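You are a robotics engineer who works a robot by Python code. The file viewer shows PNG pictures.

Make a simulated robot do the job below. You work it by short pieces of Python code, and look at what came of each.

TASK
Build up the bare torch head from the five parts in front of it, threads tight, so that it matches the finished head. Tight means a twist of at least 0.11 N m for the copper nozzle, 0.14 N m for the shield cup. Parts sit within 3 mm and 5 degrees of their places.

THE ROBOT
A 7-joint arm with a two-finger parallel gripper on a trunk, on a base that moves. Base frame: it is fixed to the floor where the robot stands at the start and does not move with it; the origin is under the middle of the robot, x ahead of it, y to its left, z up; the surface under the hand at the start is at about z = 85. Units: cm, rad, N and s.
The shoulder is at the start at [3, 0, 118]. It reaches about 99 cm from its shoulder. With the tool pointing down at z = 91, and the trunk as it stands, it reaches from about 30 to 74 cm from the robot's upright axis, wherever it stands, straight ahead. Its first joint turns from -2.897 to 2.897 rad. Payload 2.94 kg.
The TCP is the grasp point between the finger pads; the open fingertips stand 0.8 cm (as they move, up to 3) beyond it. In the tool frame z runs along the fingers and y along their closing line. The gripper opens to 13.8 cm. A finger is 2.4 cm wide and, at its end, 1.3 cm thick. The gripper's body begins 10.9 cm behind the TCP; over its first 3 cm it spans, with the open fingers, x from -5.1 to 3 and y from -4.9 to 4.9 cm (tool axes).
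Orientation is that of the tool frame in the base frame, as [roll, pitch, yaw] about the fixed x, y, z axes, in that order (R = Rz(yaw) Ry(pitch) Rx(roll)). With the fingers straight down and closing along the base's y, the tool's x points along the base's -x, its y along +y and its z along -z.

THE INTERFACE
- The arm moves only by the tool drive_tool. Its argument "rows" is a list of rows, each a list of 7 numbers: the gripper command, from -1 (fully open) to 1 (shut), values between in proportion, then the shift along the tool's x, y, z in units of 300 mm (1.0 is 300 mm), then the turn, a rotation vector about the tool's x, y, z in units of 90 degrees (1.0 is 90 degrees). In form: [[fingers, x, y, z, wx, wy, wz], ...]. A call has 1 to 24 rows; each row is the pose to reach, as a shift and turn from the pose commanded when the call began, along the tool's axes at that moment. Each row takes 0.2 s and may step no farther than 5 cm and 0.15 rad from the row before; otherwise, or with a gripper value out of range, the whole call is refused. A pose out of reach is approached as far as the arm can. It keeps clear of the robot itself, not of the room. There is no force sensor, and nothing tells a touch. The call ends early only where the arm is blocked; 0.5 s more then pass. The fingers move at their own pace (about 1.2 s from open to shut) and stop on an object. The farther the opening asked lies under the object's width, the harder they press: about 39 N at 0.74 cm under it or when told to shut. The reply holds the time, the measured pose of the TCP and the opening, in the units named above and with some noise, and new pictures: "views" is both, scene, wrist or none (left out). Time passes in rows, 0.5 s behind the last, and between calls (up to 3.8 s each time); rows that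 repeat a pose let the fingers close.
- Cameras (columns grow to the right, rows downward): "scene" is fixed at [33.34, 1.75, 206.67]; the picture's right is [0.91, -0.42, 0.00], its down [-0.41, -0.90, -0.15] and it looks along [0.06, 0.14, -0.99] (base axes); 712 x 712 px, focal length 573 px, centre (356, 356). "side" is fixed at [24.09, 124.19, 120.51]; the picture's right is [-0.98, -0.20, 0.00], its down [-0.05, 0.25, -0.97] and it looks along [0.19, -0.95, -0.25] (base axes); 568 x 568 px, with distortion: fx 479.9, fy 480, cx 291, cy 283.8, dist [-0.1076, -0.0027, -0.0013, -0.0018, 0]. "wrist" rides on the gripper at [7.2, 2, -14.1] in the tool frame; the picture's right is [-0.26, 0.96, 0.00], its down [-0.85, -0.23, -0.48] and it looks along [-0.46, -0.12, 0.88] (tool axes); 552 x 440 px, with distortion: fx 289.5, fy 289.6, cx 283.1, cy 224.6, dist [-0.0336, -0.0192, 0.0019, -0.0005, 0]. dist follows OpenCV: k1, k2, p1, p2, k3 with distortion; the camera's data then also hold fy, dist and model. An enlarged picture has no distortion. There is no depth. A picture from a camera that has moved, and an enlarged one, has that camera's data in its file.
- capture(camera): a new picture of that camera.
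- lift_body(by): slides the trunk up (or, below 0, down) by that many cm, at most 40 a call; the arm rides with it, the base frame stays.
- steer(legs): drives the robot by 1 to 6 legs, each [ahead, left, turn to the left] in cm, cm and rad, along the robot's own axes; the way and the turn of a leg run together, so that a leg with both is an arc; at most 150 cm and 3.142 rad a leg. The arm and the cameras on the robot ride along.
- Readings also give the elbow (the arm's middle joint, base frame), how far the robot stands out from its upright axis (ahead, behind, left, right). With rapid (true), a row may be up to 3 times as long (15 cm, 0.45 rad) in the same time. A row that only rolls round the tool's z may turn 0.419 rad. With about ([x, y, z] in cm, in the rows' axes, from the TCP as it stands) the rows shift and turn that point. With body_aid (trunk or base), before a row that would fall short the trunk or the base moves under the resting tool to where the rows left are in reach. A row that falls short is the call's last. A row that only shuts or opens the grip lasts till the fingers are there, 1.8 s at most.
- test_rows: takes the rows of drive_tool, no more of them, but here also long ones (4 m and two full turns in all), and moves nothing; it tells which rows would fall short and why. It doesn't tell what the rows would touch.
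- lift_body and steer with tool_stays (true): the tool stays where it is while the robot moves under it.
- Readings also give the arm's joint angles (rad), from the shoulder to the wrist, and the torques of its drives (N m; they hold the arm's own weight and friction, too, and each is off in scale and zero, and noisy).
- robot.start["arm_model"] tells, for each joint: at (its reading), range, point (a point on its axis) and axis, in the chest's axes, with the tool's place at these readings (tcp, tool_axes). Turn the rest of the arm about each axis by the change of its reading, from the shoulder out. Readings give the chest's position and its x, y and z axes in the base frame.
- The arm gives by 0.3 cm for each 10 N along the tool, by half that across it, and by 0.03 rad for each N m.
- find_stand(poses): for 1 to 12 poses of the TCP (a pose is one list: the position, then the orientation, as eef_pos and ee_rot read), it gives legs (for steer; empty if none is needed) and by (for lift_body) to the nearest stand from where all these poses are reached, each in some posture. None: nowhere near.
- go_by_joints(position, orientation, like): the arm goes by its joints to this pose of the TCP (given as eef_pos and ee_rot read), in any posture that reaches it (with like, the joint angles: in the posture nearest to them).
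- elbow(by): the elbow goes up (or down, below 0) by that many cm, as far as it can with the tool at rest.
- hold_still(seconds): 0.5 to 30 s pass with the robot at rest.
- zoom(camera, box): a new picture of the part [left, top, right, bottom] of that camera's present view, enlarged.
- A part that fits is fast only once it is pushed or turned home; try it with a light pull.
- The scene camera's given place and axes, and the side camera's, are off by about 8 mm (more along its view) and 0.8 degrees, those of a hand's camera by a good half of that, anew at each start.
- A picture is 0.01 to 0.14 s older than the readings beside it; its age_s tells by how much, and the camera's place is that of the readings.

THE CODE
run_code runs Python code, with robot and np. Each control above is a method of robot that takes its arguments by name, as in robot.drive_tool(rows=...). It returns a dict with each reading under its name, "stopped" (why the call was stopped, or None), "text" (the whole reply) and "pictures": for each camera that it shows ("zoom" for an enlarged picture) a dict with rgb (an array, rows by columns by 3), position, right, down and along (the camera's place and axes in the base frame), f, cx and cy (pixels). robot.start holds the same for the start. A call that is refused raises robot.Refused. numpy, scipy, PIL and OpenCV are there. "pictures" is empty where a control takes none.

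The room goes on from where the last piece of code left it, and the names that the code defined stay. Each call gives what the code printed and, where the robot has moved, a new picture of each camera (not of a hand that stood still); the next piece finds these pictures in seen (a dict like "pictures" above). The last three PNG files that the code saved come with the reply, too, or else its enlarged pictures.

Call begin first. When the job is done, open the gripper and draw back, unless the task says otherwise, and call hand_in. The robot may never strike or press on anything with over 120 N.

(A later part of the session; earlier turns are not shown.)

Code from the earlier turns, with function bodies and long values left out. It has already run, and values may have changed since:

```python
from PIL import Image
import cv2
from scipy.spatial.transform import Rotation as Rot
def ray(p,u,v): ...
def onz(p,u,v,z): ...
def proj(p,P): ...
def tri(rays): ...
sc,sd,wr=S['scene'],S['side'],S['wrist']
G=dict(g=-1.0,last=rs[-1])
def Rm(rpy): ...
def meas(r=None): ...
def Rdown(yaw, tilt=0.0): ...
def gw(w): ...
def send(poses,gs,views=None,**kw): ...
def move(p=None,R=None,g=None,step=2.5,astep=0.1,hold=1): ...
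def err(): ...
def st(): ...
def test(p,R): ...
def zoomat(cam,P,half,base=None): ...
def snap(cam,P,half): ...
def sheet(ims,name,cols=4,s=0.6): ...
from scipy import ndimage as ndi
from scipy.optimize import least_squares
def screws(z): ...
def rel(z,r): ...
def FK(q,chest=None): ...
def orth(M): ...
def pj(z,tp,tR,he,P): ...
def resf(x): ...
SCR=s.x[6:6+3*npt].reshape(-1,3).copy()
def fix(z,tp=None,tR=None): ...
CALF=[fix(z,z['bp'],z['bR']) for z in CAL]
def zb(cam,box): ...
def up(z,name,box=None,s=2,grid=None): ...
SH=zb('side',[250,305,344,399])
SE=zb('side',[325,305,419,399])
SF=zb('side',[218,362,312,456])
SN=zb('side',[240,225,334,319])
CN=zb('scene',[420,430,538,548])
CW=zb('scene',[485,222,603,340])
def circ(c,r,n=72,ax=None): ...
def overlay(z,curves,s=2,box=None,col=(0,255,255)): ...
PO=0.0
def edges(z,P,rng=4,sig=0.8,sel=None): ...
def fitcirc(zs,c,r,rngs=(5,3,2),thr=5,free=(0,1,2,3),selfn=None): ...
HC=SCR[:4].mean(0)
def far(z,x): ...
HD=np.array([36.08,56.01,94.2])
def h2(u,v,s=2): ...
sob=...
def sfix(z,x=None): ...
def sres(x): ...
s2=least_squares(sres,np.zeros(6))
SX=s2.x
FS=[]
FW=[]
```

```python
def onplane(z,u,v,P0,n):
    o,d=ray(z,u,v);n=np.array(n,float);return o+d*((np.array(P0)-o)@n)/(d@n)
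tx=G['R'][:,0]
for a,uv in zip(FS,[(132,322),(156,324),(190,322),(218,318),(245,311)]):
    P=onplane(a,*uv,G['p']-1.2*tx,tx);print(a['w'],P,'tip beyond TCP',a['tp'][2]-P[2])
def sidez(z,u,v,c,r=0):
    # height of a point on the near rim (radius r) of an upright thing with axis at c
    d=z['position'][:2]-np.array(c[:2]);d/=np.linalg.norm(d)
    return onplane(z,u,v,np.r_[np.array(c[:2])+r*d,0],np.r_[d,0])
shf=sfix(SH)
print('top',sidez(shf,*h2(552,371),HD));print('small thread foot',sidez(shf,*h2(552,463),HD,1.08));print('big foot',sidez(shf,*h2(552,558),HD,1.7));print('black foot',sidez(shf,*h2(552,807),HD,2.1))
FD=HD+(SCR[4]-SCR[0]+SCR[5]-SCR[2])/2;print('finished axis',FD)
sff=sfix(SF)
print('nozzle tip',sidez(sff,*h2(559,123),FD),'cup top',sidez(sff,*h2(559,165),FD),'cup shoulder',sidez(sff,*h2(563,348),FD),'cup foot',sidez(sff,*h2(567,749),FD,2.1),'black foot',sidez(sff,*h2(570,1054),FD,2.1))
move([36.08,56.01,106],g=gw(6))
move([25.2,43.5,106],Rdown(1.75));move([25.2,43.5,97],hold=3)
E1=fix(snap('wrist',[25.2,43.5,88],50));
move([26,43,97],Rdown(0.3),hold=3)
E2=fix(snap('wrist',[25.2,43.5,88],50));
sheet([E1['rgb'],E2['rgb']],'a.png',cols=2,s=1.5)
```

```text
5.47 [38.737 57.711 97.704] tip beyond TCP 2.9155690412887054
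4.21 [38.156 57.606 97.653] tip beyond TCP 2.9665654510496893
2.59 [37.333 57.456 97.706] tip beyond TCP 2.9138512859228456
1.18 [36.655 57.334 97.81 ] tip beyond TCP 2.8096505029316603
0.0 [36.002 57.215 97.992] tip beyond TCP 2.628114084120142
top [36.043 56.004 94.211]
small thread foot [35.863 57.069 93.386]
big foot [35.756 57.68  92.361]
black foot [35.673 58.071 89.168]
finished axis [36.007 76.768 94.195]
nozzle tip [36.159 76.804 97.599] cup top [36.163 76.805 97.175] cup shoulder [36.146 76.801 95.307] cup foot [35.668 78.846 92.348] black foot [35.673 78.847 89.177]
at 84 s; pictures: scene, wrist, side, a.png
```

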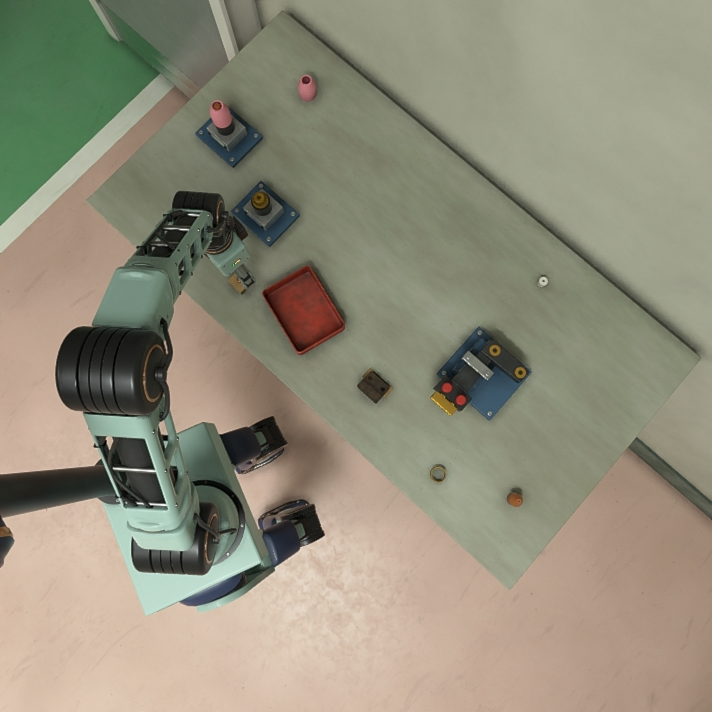

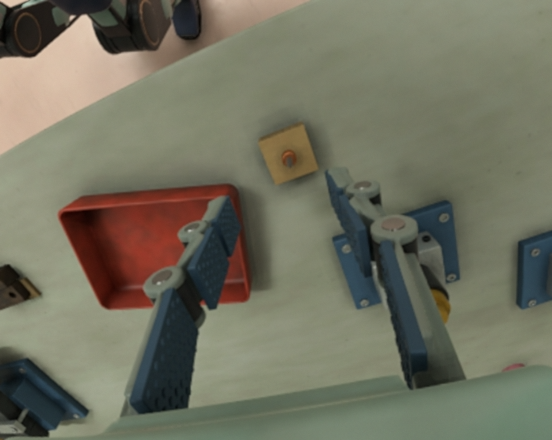

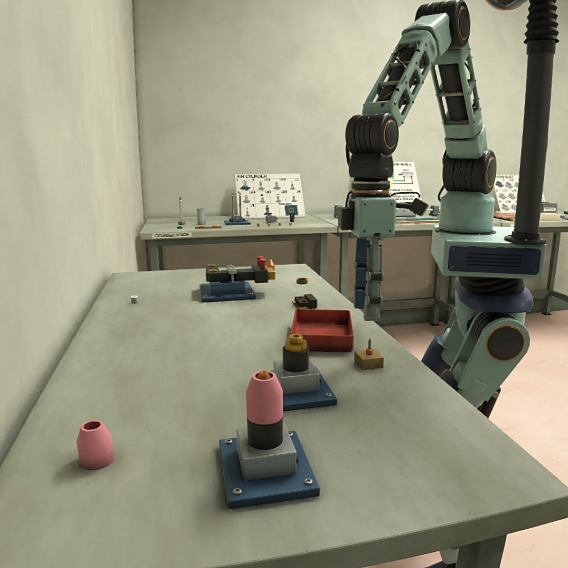

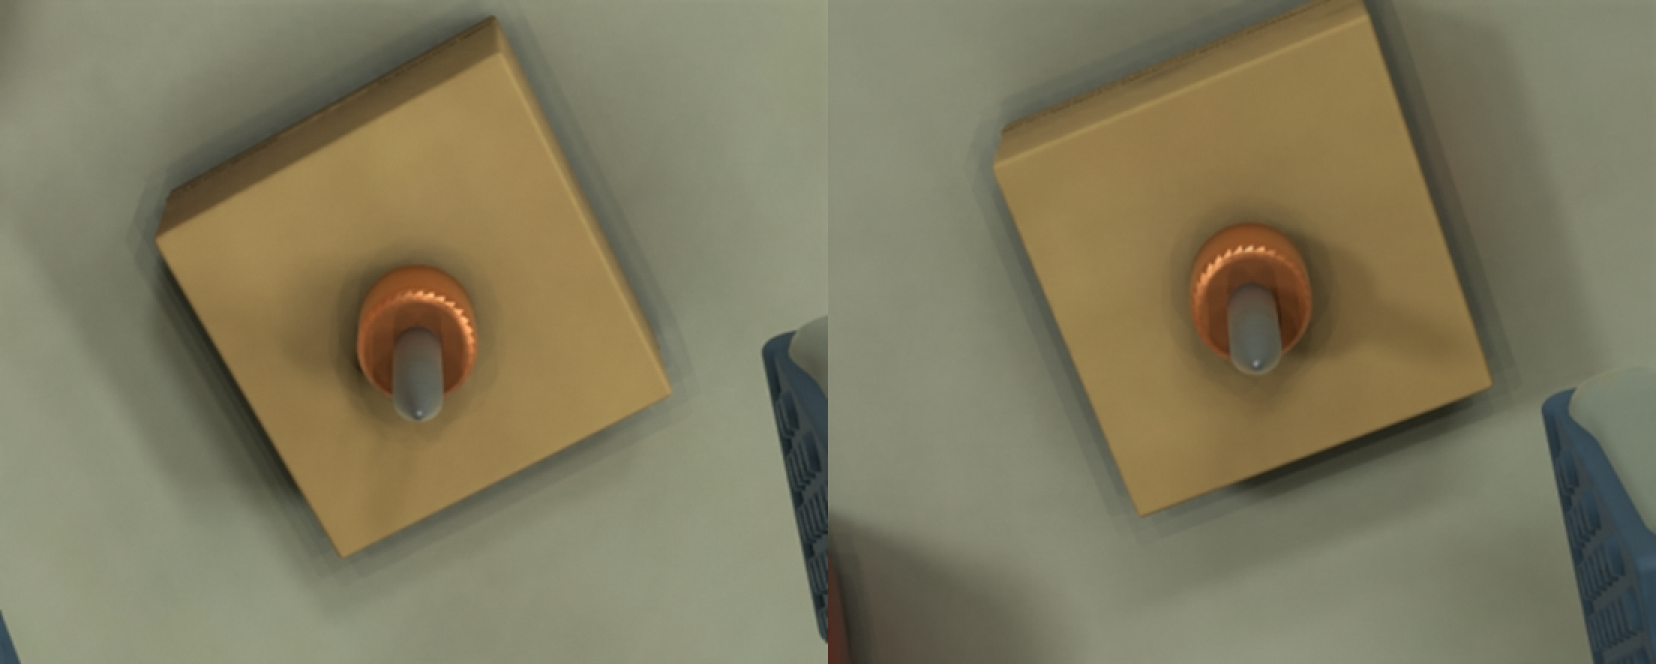

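```python
sef=sfix(SE)
ET,e=tri([ray(E1,*h2(419,413,1.5)),ray(E2,*h2(1257-828,364,1.5))]);print(ET,e)
print(tri([ray(E1,*h2(419,413,1.5)),ray(E2,*h2(1257-828,364,1.5)),ray(sef,*h2(533,398))]))
print('tip',sidez(sef,*h2(533,398),ET),'collar top',sidez(sef,*h2(529,526),ET),'collar foot',sidez(sef,*h2(527,600),ET,0.6))
for a,b in [((157,240),(1142-828,516)),((670,393),(1367-828,14)),((343,557),(1491-828,385)),((499,52),(994-828,165))]:
    print(onz(E1,*h2(*a,1.5),87.15),onz(E2,*h2(*b,1.5),87.15))
print('block corner top',sidez(sef,*h2(450,653),[26.2,46.0]),sidez(sef,*h2(445,776),[26.2,46.0]))
print(fitcirc([E1,E2],[ET[0],ET[1],88.0],0.6,rngs=(8,4,3),selfn=far))
st()
```

```text
[25.021 43.6   89.961] [np.float64(0.02161286943247428), np.float64(0.021612869432478452)]
(array([24.969, 43.604, 89.954]), [np.float64(0.06940690506575836), np.float64(0.04023673232783581), np.float64(0.10390587791140786)])
tip [24.866 43.6   89.934] collar top [24.837 43.6   87.906] collar foot [24.817 44.2   86.971]
[27.596 42.533 87.15 ] [27.53  42.569 87.15 ]
[22.469 44.608 87.15 ] [22.358 44.616 87.15 ]
[26.067 46.15  87.15 ] [25.986 46.151 87.15 ]
[24.009 40.982 87.15 ] [23.907 41.019 87.15 ]
block corner top [25.892 45.995 86.802] [25.887 45.995 84.859]
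(array([25.074, 43.601, 87.817,  0.588]), np.float64(0.6147954645079974), 51)
t 83.7 pos [25.93, 42.95, 97.12] rot [3.138, -0.001, -2.842] w 5.94 
  err [-0.07 -0.05  0.12] [ 0.003  0.002 -0.   ] 
  q [-1.091, 0.55, -0.014, 1.815, 0.014, 0.775, 0.77] tau [0.01, -23.16, 0.64, -6.3, 0.07, -0.14, -0.06] base [0.2, 0.34, -0.002] trunk [-40.0, 5.4]
at 84 s; pictures: none, as the robot has not moved
```

```python
def look(P,hs=47,hw=60,name='a.png',s=1.5,Pw=None):
    a=sfix(snap('side',P,hs));b=fix(snap('wrist',P if Pw is None else Pw,hw))
    sheet([a['rgb'],b['rgb']],name,cols=2,s=s);return a,b
YW=1.75
move([25.0,43.6,96],Rdown(YW),g=gw(3.0),hold=3);st()
move([25.0,43.62,91.0],step=1.0,hold=3);st()
a,b=look([25,43.6,88.3])
```

```text
t 87.4 pos [25.01, 43.52, 96.2] rot [3.141, -0.001, -1.392] w 2.96 
  err [ 0.01 -0.08  0.2 ] [-0.001  0.    -0.   ] 
  q [-0.864, 0.59, 0.307, 1.817, -0.246, 0.771, -0.449] tau [0.18, -23.01, 1.79, -5.81, 0.12, -0.12, 0.01] base [0.2, 0.34, -0.002] trunk [-40.0, 5.4]
t 89.3 pos [24.8, 43.65, 91.16] rot [3.141, -0.001, -1.392] w 2.96 
  err [-0.2   0.03  0.16] [-0.001  0.    -0.   ] 
  q [-0.892, 0.686, 0.276, 1.829, -0.284, 0.667, -0.415] tau [0.51, -24.81, 1.88, -5.02, 0.12, -0.11, -0.07] base [0.2, 0.34, -0.002] trunk [-40.0, 5.4]
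at 90 s; pictures: scene, wrist, side, a.png
```

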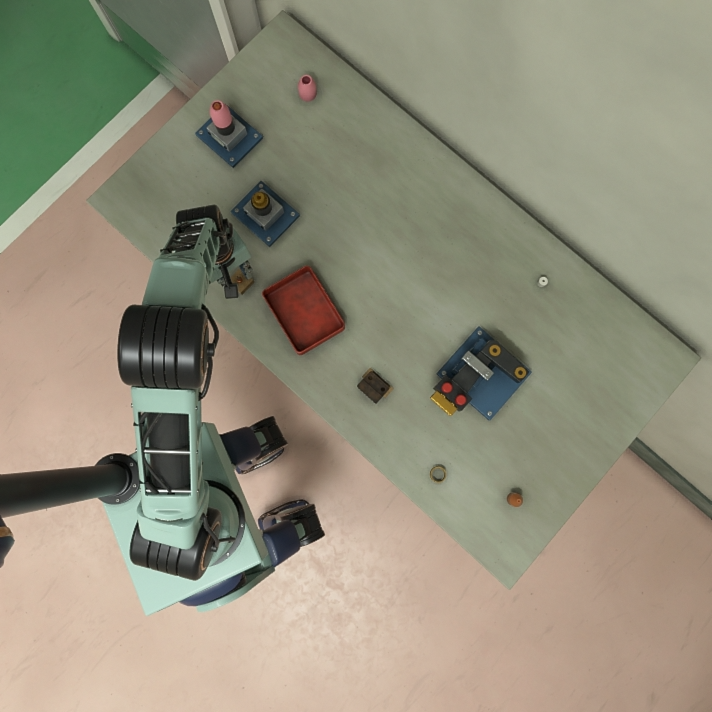

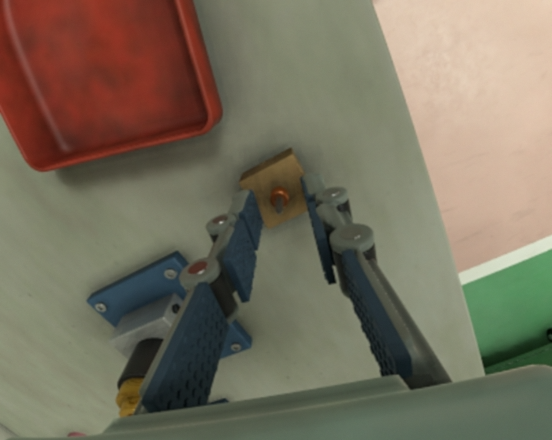

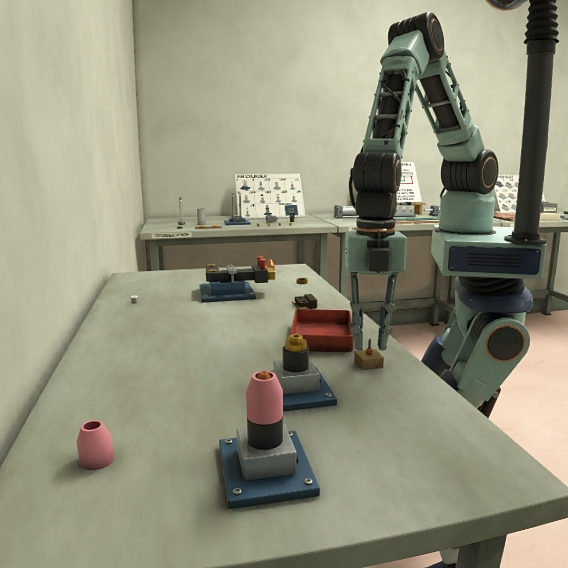

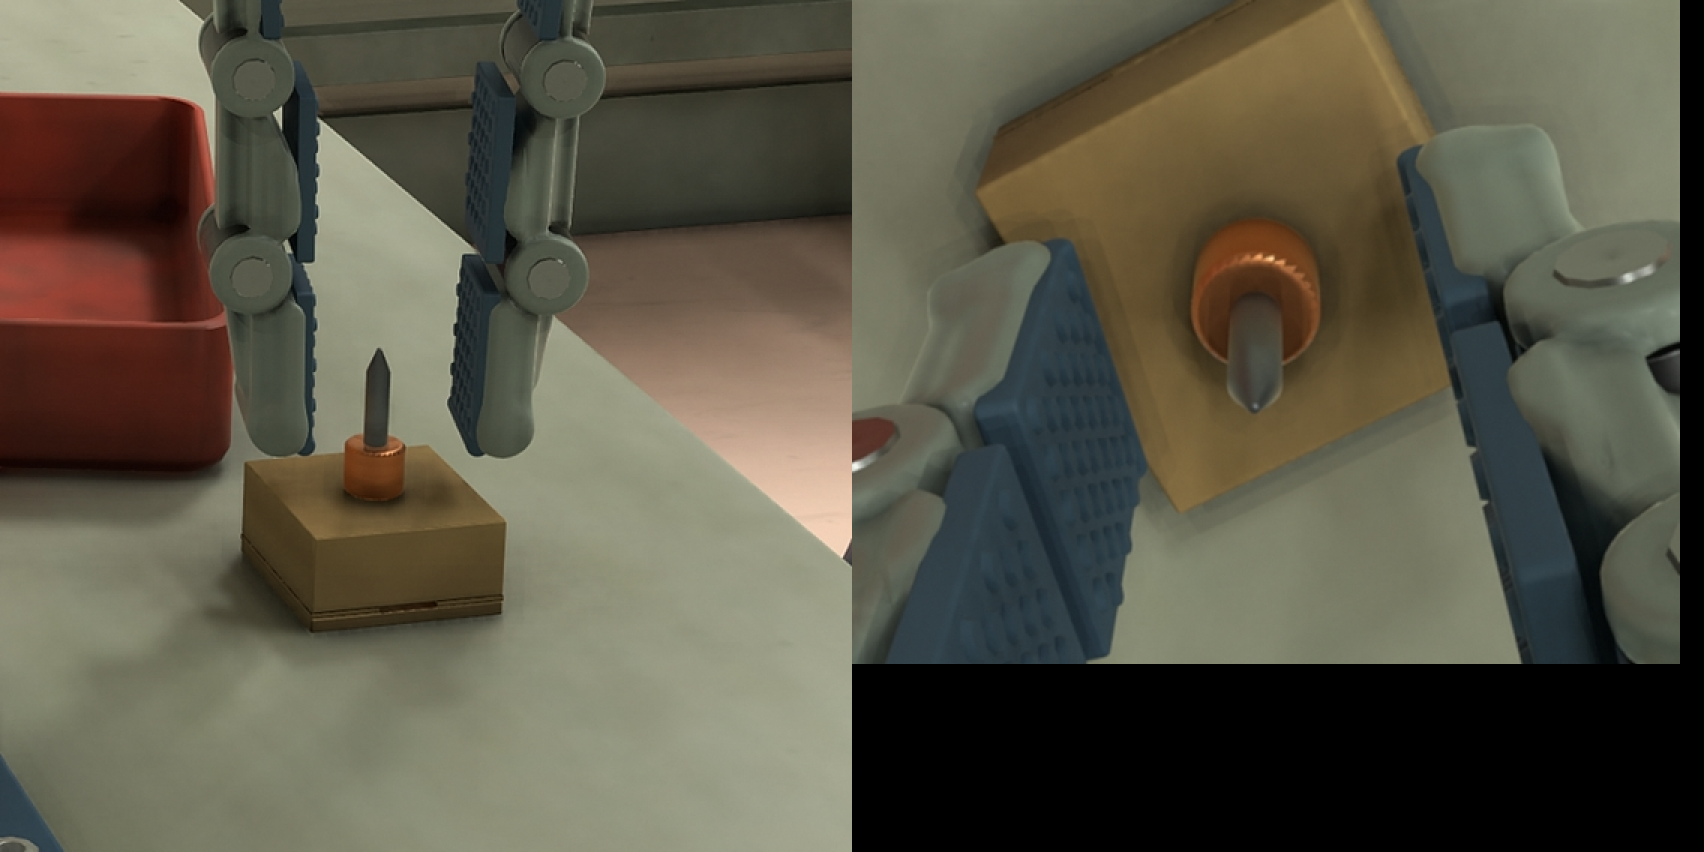

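```python
def intool(z,P): return z['tR'].T@(np.array(P)-z['tp'])
P=onz(b,*h2(1255-852,407,1.5),89.95);print(P,intool(b,P))
d=G['R']@np.r_[intool(b,P)[:2],0];print(d)
move(G['p']+d*0.9+[0,0,-1.05],g=gw(2.2),step=0.4,hold=4);st()
a,b=look([25,43.6,88.3])
```

```text
[24.967 43.77  89.95 ] [-0.102 -0.179  1.22 ]
[ 0.158  0.132 -0.   ]
t 91.8 pos [25.07, 43.68, 90.13] rot [3.141, -0.001, -1.392] w 2.16 
  err [-0.072 -0.059  0.18 ] [-0.001  0.    -0.   ] 
  q [-0.894, 0.709, 0.269, 1.822, -0.291, 0.649, -0.412] tau [0.29, -24.2, 1.84, -5.32, 0.08, -0.1, -0.05] base [0.2, 0.34, -0.002] trunk [-40.0, 5.4]
at 93 s; pictures: scene, wrist, side, a.png
```

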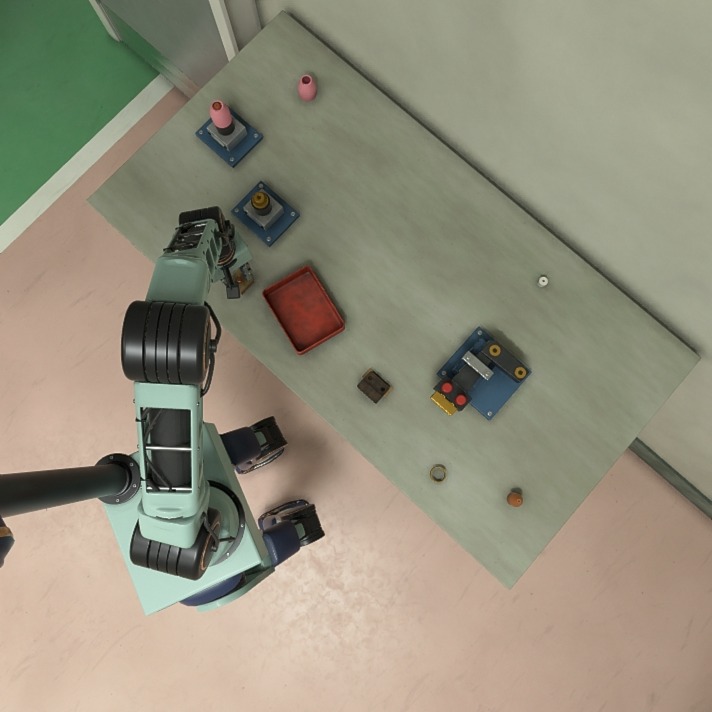

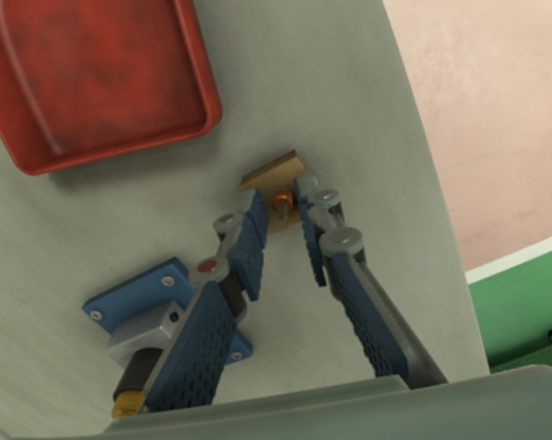

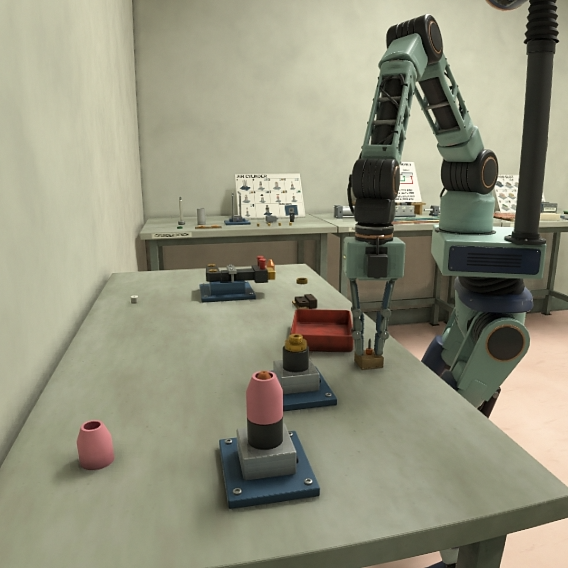

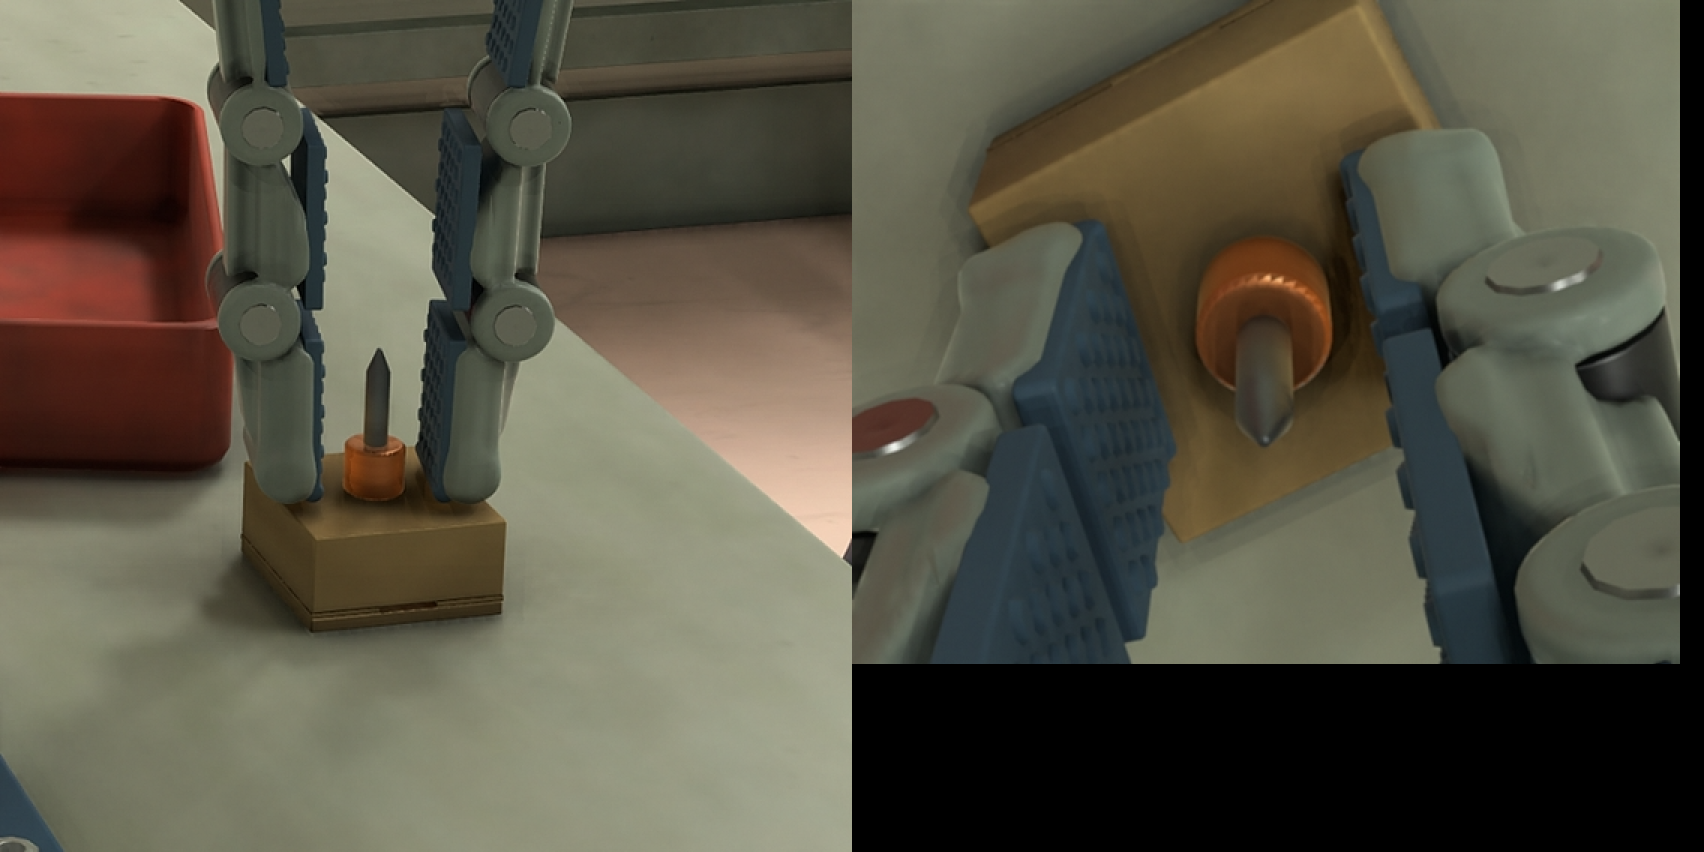

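```python
P=onz(b,*h2(1265-852,441,1.5),89.95);print(P,intool(b,P))
move(G['p']+[0,0,-0.1],hold=2)
def grip(w,n=3):
    r=send([(G['p'],G['R'])]*n,[gw(w)]*n);return r
grip(1.5);grip(0.45,4);st()
a0,b0=look([25,43.6,88.3])
move(G['p']+[0,0,0.8],step=0.2,hold=2);st()
a,b=look([25,43.6,88.3],name='b.png')
```

```text
[25.035 43.707 89.95 ] [-0.033  0.03   0.18 ]
t 95.9 pos [25.06, 43.67, 89.91] rot [3.141, -0.001, -1.392] w 1.2 
  err [-0.082 -0.069  0.06 ] [-0.001  0.    -0.   ] 
  q [-0.895, 0.71, 0.269, 1.822, -0.293, 0.648, -0.412] tau [0.35, -24.62, 1.96, -5.54, 0.01, -0.12, -0.03] base [0.2, 0.34, -0.002] trunk [-40.0, 5.4]
t 98.4 pos [25.03, 43.63, 90.79] rot [3.141, -0.001, -1.392] w 1.2 
  err [-0.112 -0.109  0.14 ] [-0.001  0.    -0.   ] 
  q [-0.89, 0.695, 0.274, 1.822, -0.288, 0.663, -0.415] tau [0.42, -24.86, 2.09, -5.35, 0.06, -0.06, -0.08] base [0.2, 0.34, -0.002] trunk [-40.0, 5.4]
at 99 s; pictures: scene, wrist, side, a.png, b.png
```

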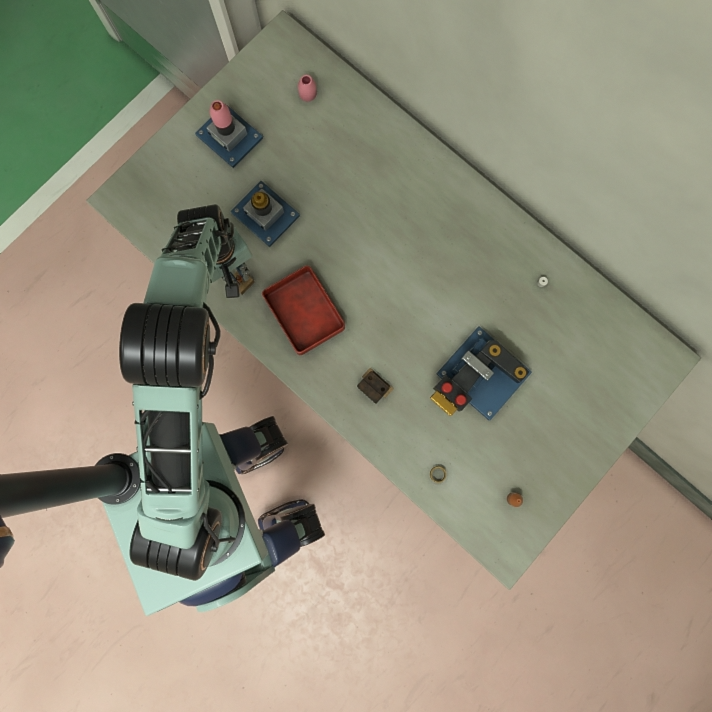

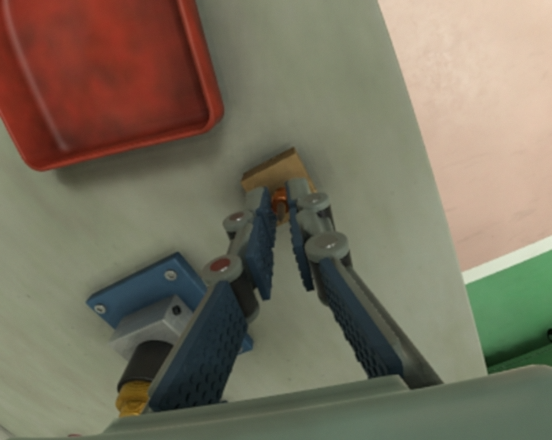

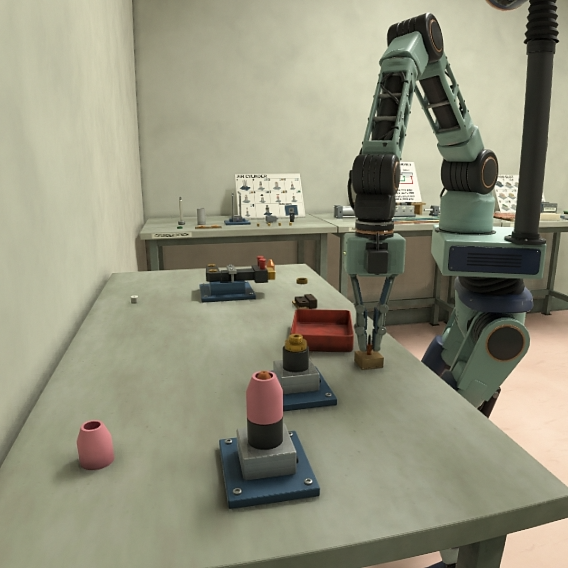

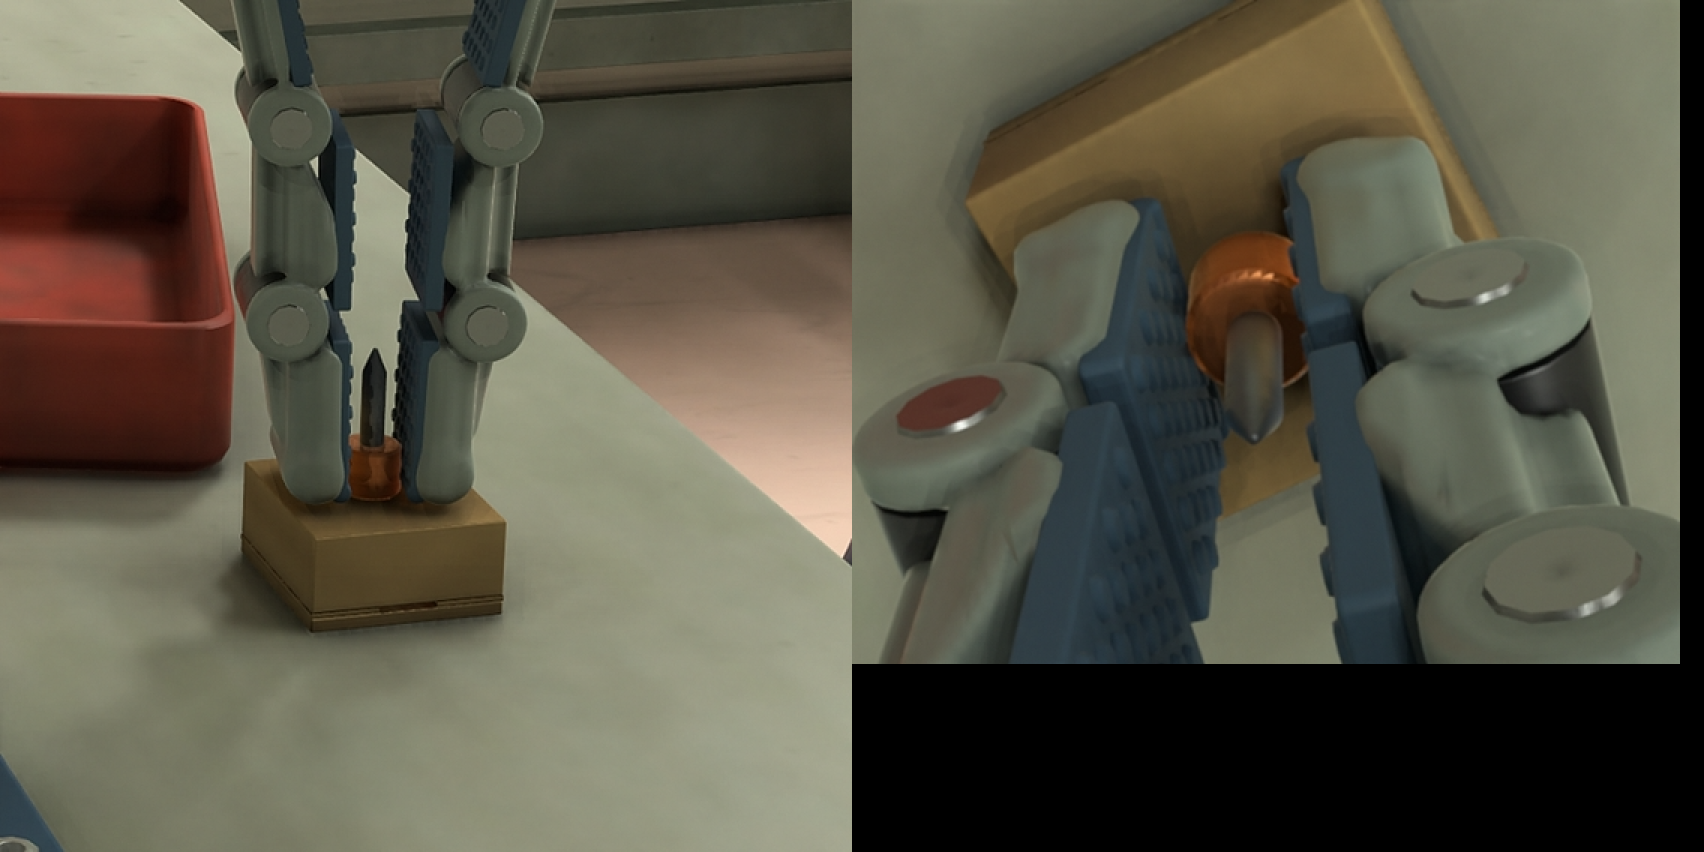

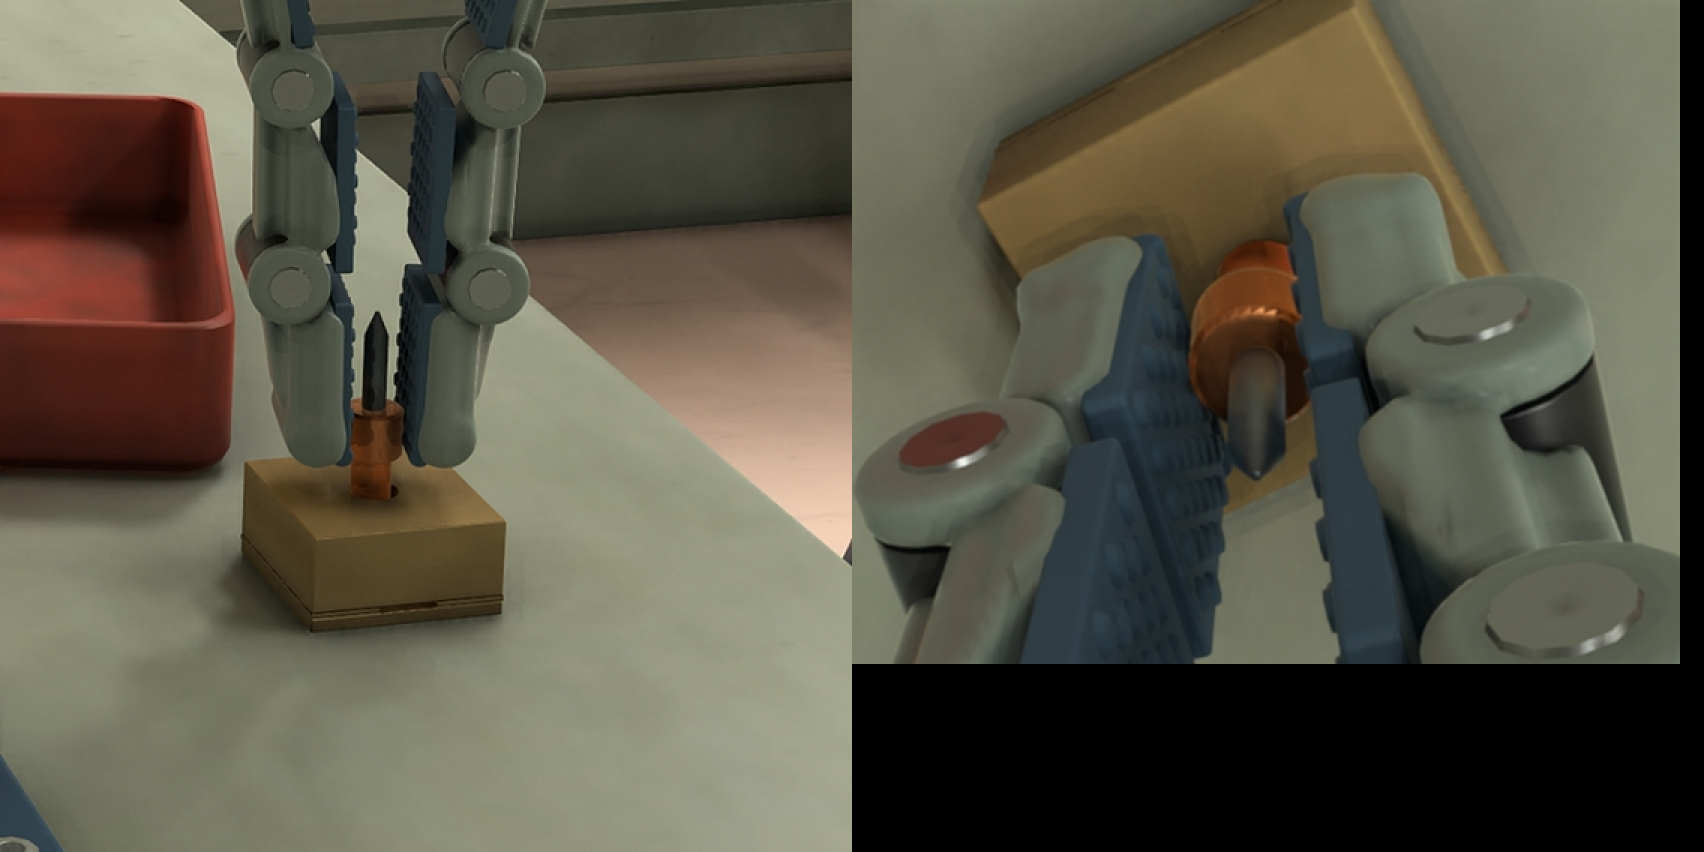

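```python
move(G['p']+[0,0,2],step=0.4,hold=1)
move([25.1,43.7,102],hold=1)
move([36.08,56.05,102],hold=2)
move([36.08,56.05,99.8],step=1,hold=3);st()
a,b=look([36.08,56.01,96.0],hw=60)
```

```text
t 105.2 pos [36.08, 55.92, 99.82] rot [-3.14, 0.0, -1.393] w 1.2 
  err [ 0.   -0.13  0.02] [ 0.    -0.002 -0.001] 
  q [-0.894, 0.958, 0.307, 0.997, -0.267, 1.22, -0.579] tau [0.08, -30.76, 1.99, -7.82, 0.08, -0.07, -0.04] base [0.2, 0.34, -0.002] trunk [-40.0, 5.4]
at 106 s; pictures: scene, wrist, side, a.png
```

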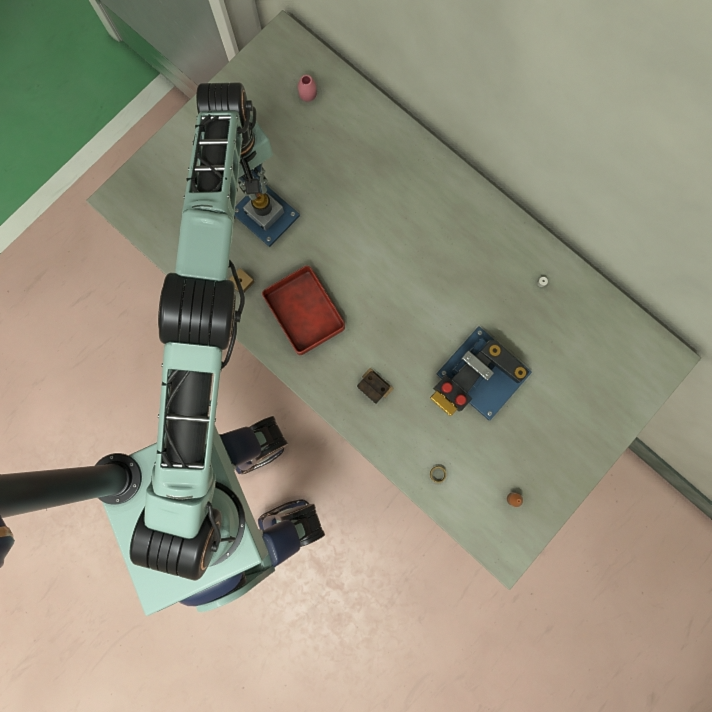

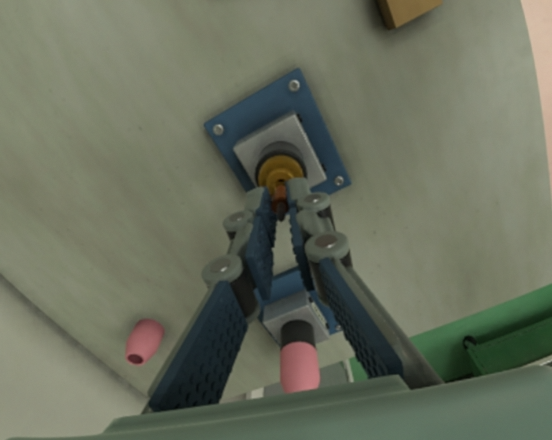

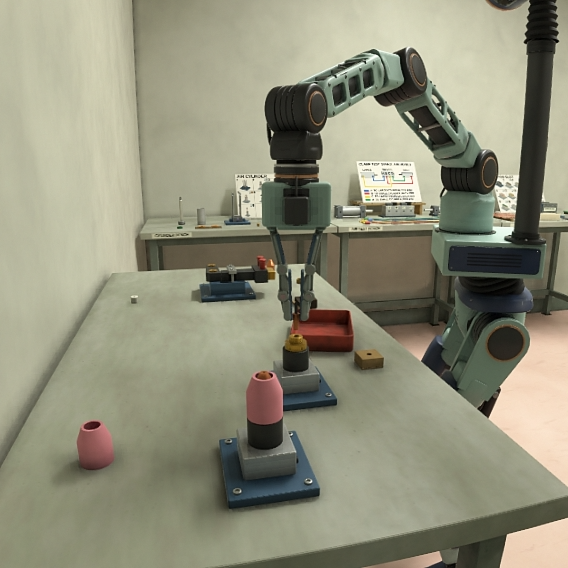

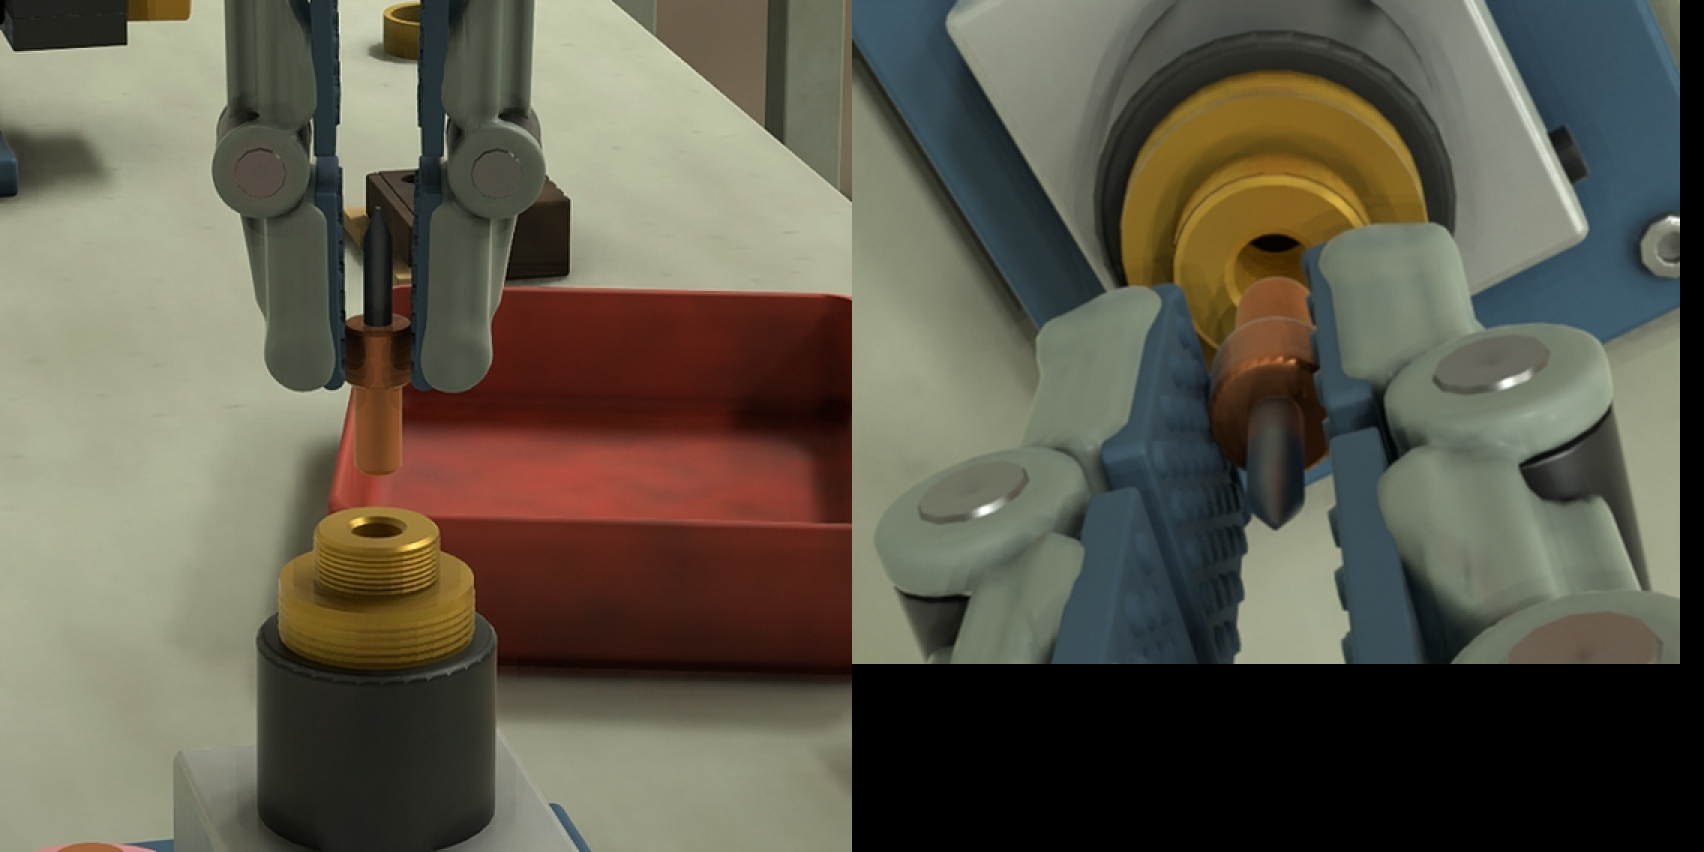

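```python
def near(z,x,lim=0.2): 
    d=x[:2]-z['position'][:2];d/=np.linalg.norm(d);return (circ(x[:3],x[3])[:,:2]-x[:2])@d<-lim*x[3]
def headfix(z):
    # shift the camera so that the head's large thread and black body fall where they should
    x1=fitcirc([z],[HD[0],HD[1],92.37],1.7,rngs=(8,4,3),free=(0,1),selfn=near)
    return x1
print(headfix(b),fitcirc([b],[HD[0],HD[1],94.2],1.02,rngs=(8,4,3),free=(0,1,3),selfn=near))
print(headfix(fix(FW[0])),fitcirc([fix(FW[0])],[HD[0],HD[1],94.2],1.02,rngs=(8,4,3),free=(0,1,3),selfn=near))
def rimpt(z,c,r):
    d=z['position'][:2]-np.array(c[:2]);d/=np.linalg.norm(d);return np.array(c)+np.r_[r*d,0]
def solve_rim(obs,c0):
    f=lambda c: np.concatenate([proj(z,rimpt(z,c,r)+[0,0,dz])-uv for z,uv,r,dz in obs])
    s_=least_squares(f,np.array(c0,float));return s_.x,s_.fun
print('stem foot',solve_rim([(a,h2(378,475,1.5),0.38,0),(b,h2(1274-852,277,1.5),0.38,0)],[36,56,95.3]))
print('tip',solve_rim([(a,h2(378,207,1.5),0,0),(b,h2(1277-852,527,1.5),0,0)],[36,56,99]))
print('collar foot',solve_rim([(a,h2(378,389,1.5),0.6,0),(b,h2(1274-852,316,1.5),0.6,0)],[36,56,97]))
print('head top',solve_rim([(a,h2(377,527,1.5),0,0),(b,h2(1272-852,175,1.5),1.08,-0.07)],[36,56,94.2]))
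Image.fromarray(overlay(b,[circ(HD,1.02),circ(HD-[0,0,.83],1.7),circ(HD-[0,0,1.83],1.7),circ(HD,0.5)],s=2)).save('a.png')
```

```text
(array([36.139, 55.968, 92.37 ,  1.7  ]), np.float64(0.4375071265167135), 31) (array([36.143, 55.929, 94.2  ,  0.98 ]), np.float64(0.08269345100792615), 25)
(array([36.073, 56.047, 92.37 ,  1.7  ]), np.float64(0.14823995942612075), 31) (array([36.074, 55.998, 94.2  ,  1.054]), np.float64(0.0768384448150362), 28)
stem foot (array([36.115, 55.932, 95.254]), array([-2.792, -0.256,  1.684, -0.383]))
tip (array([36.107, 55.953, 99.828]), array([-1.587, -0.195,  0.742, -0.187]))
collar foot (array([36.119, 55.936, 96.848]), array([-2.624, -0.253,  1.517, -0.338]))
head top (array([36.132, 55.949, 94.192]), array([-3.063, -0.248,  2.119, -0.429]))
at 106 s; pictures: a.png
```

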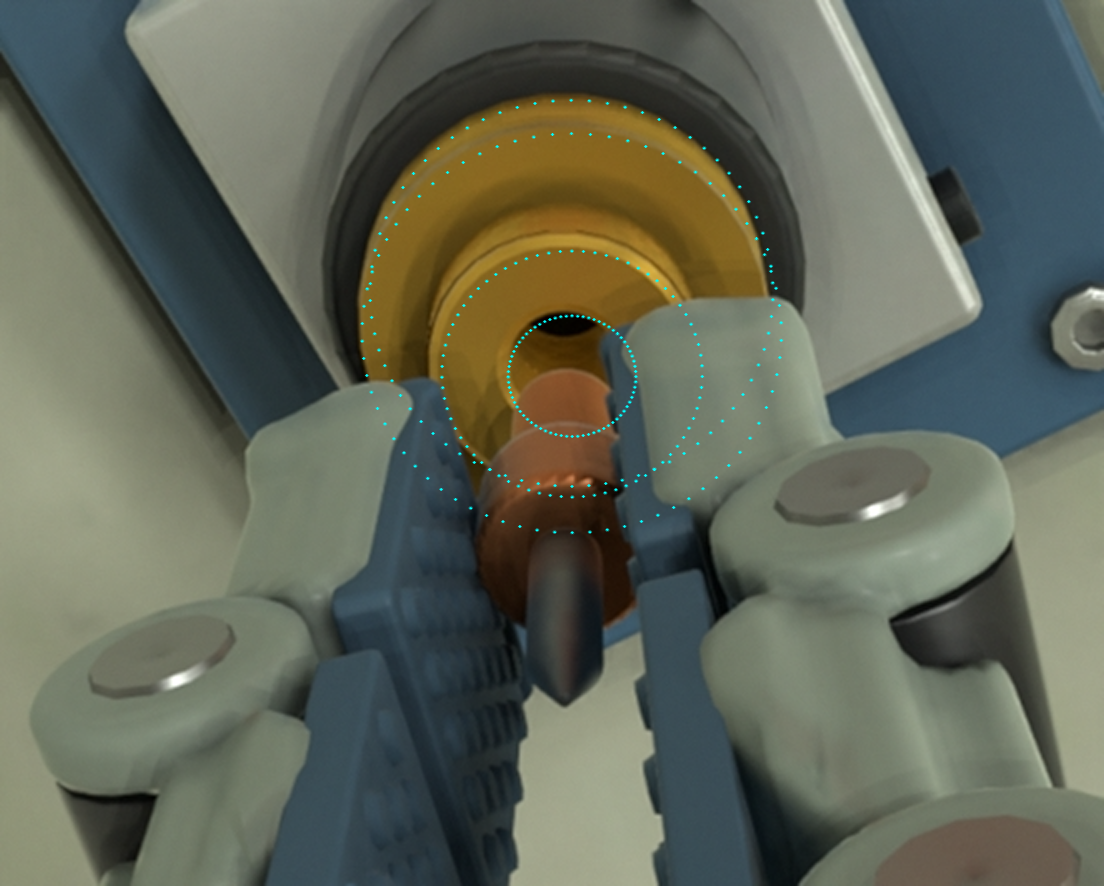

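```python
def tauavg(n=4):
    T=[]
    for i in range(n):
        r=robot.hold_still(seconds=0.5);T.append(r['joint torques'])
    G['last']=r
    return np.mean(T,0)
def stepz(dz,n=1,show=True):
    for i in range(n):
        move(G['p']+[0,0,dz],step=0.15,hold=2);t=tauavg(3);e=err()
        fp,_=FK(G['last']['joint angles'])
        if show: print('cmd z %.2f'%G['p'][2],'err',e[0],'fk err',fp-G['p'],e[1],'tau',t,'w',G['last']['gripper_width'])
move(G['p']+[0.017,0.017,-0.6],step=0.3,hold=2)
stepz(-0.3,4)
a,b=look([36.08,56.01,96.0],hw=60)
```

```text
cmd z 98.90 err [ 0.073 -0.007  0.09 ] fk err [-0.059 -0.036  0.2  ] [ 0.    -0.002 -0.001] tau [  0.163 -31.28    2.27   -7.537   0.083  -0.087  -0.03 ] w 1.2
cmd z 98.60 err [ 0.033 -0.117  0.2  ] fk err [-0.013 -0.075  0.17 ] [ 0.    -0.002 -0.001] tau [  0.267 -31.283   2.153  -7.663   0.06   -0.097  -0.033] w 1.2
cmd z 98.30 err [-0.097 -0.097  0.13 ] fk err [-0.009 -0.008  0.308] [ 0.    -0.002 -0.001] tau [  0.127 -31.58    2.287  -7.577   0.037  -0.12   -0.063] w 1.2
cmd z 98.00 err [-0.047  0.013  0.12 ] fk err [-0.15  -0.048  0.156] [ 0.    -0.002 -0.001] tau [  0.27  -31.453   1.98   -7.7     0.057  -0.127  -0.05 ] w 1.2
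at 118 s; pictures: scene, wrist, side, a.png
```

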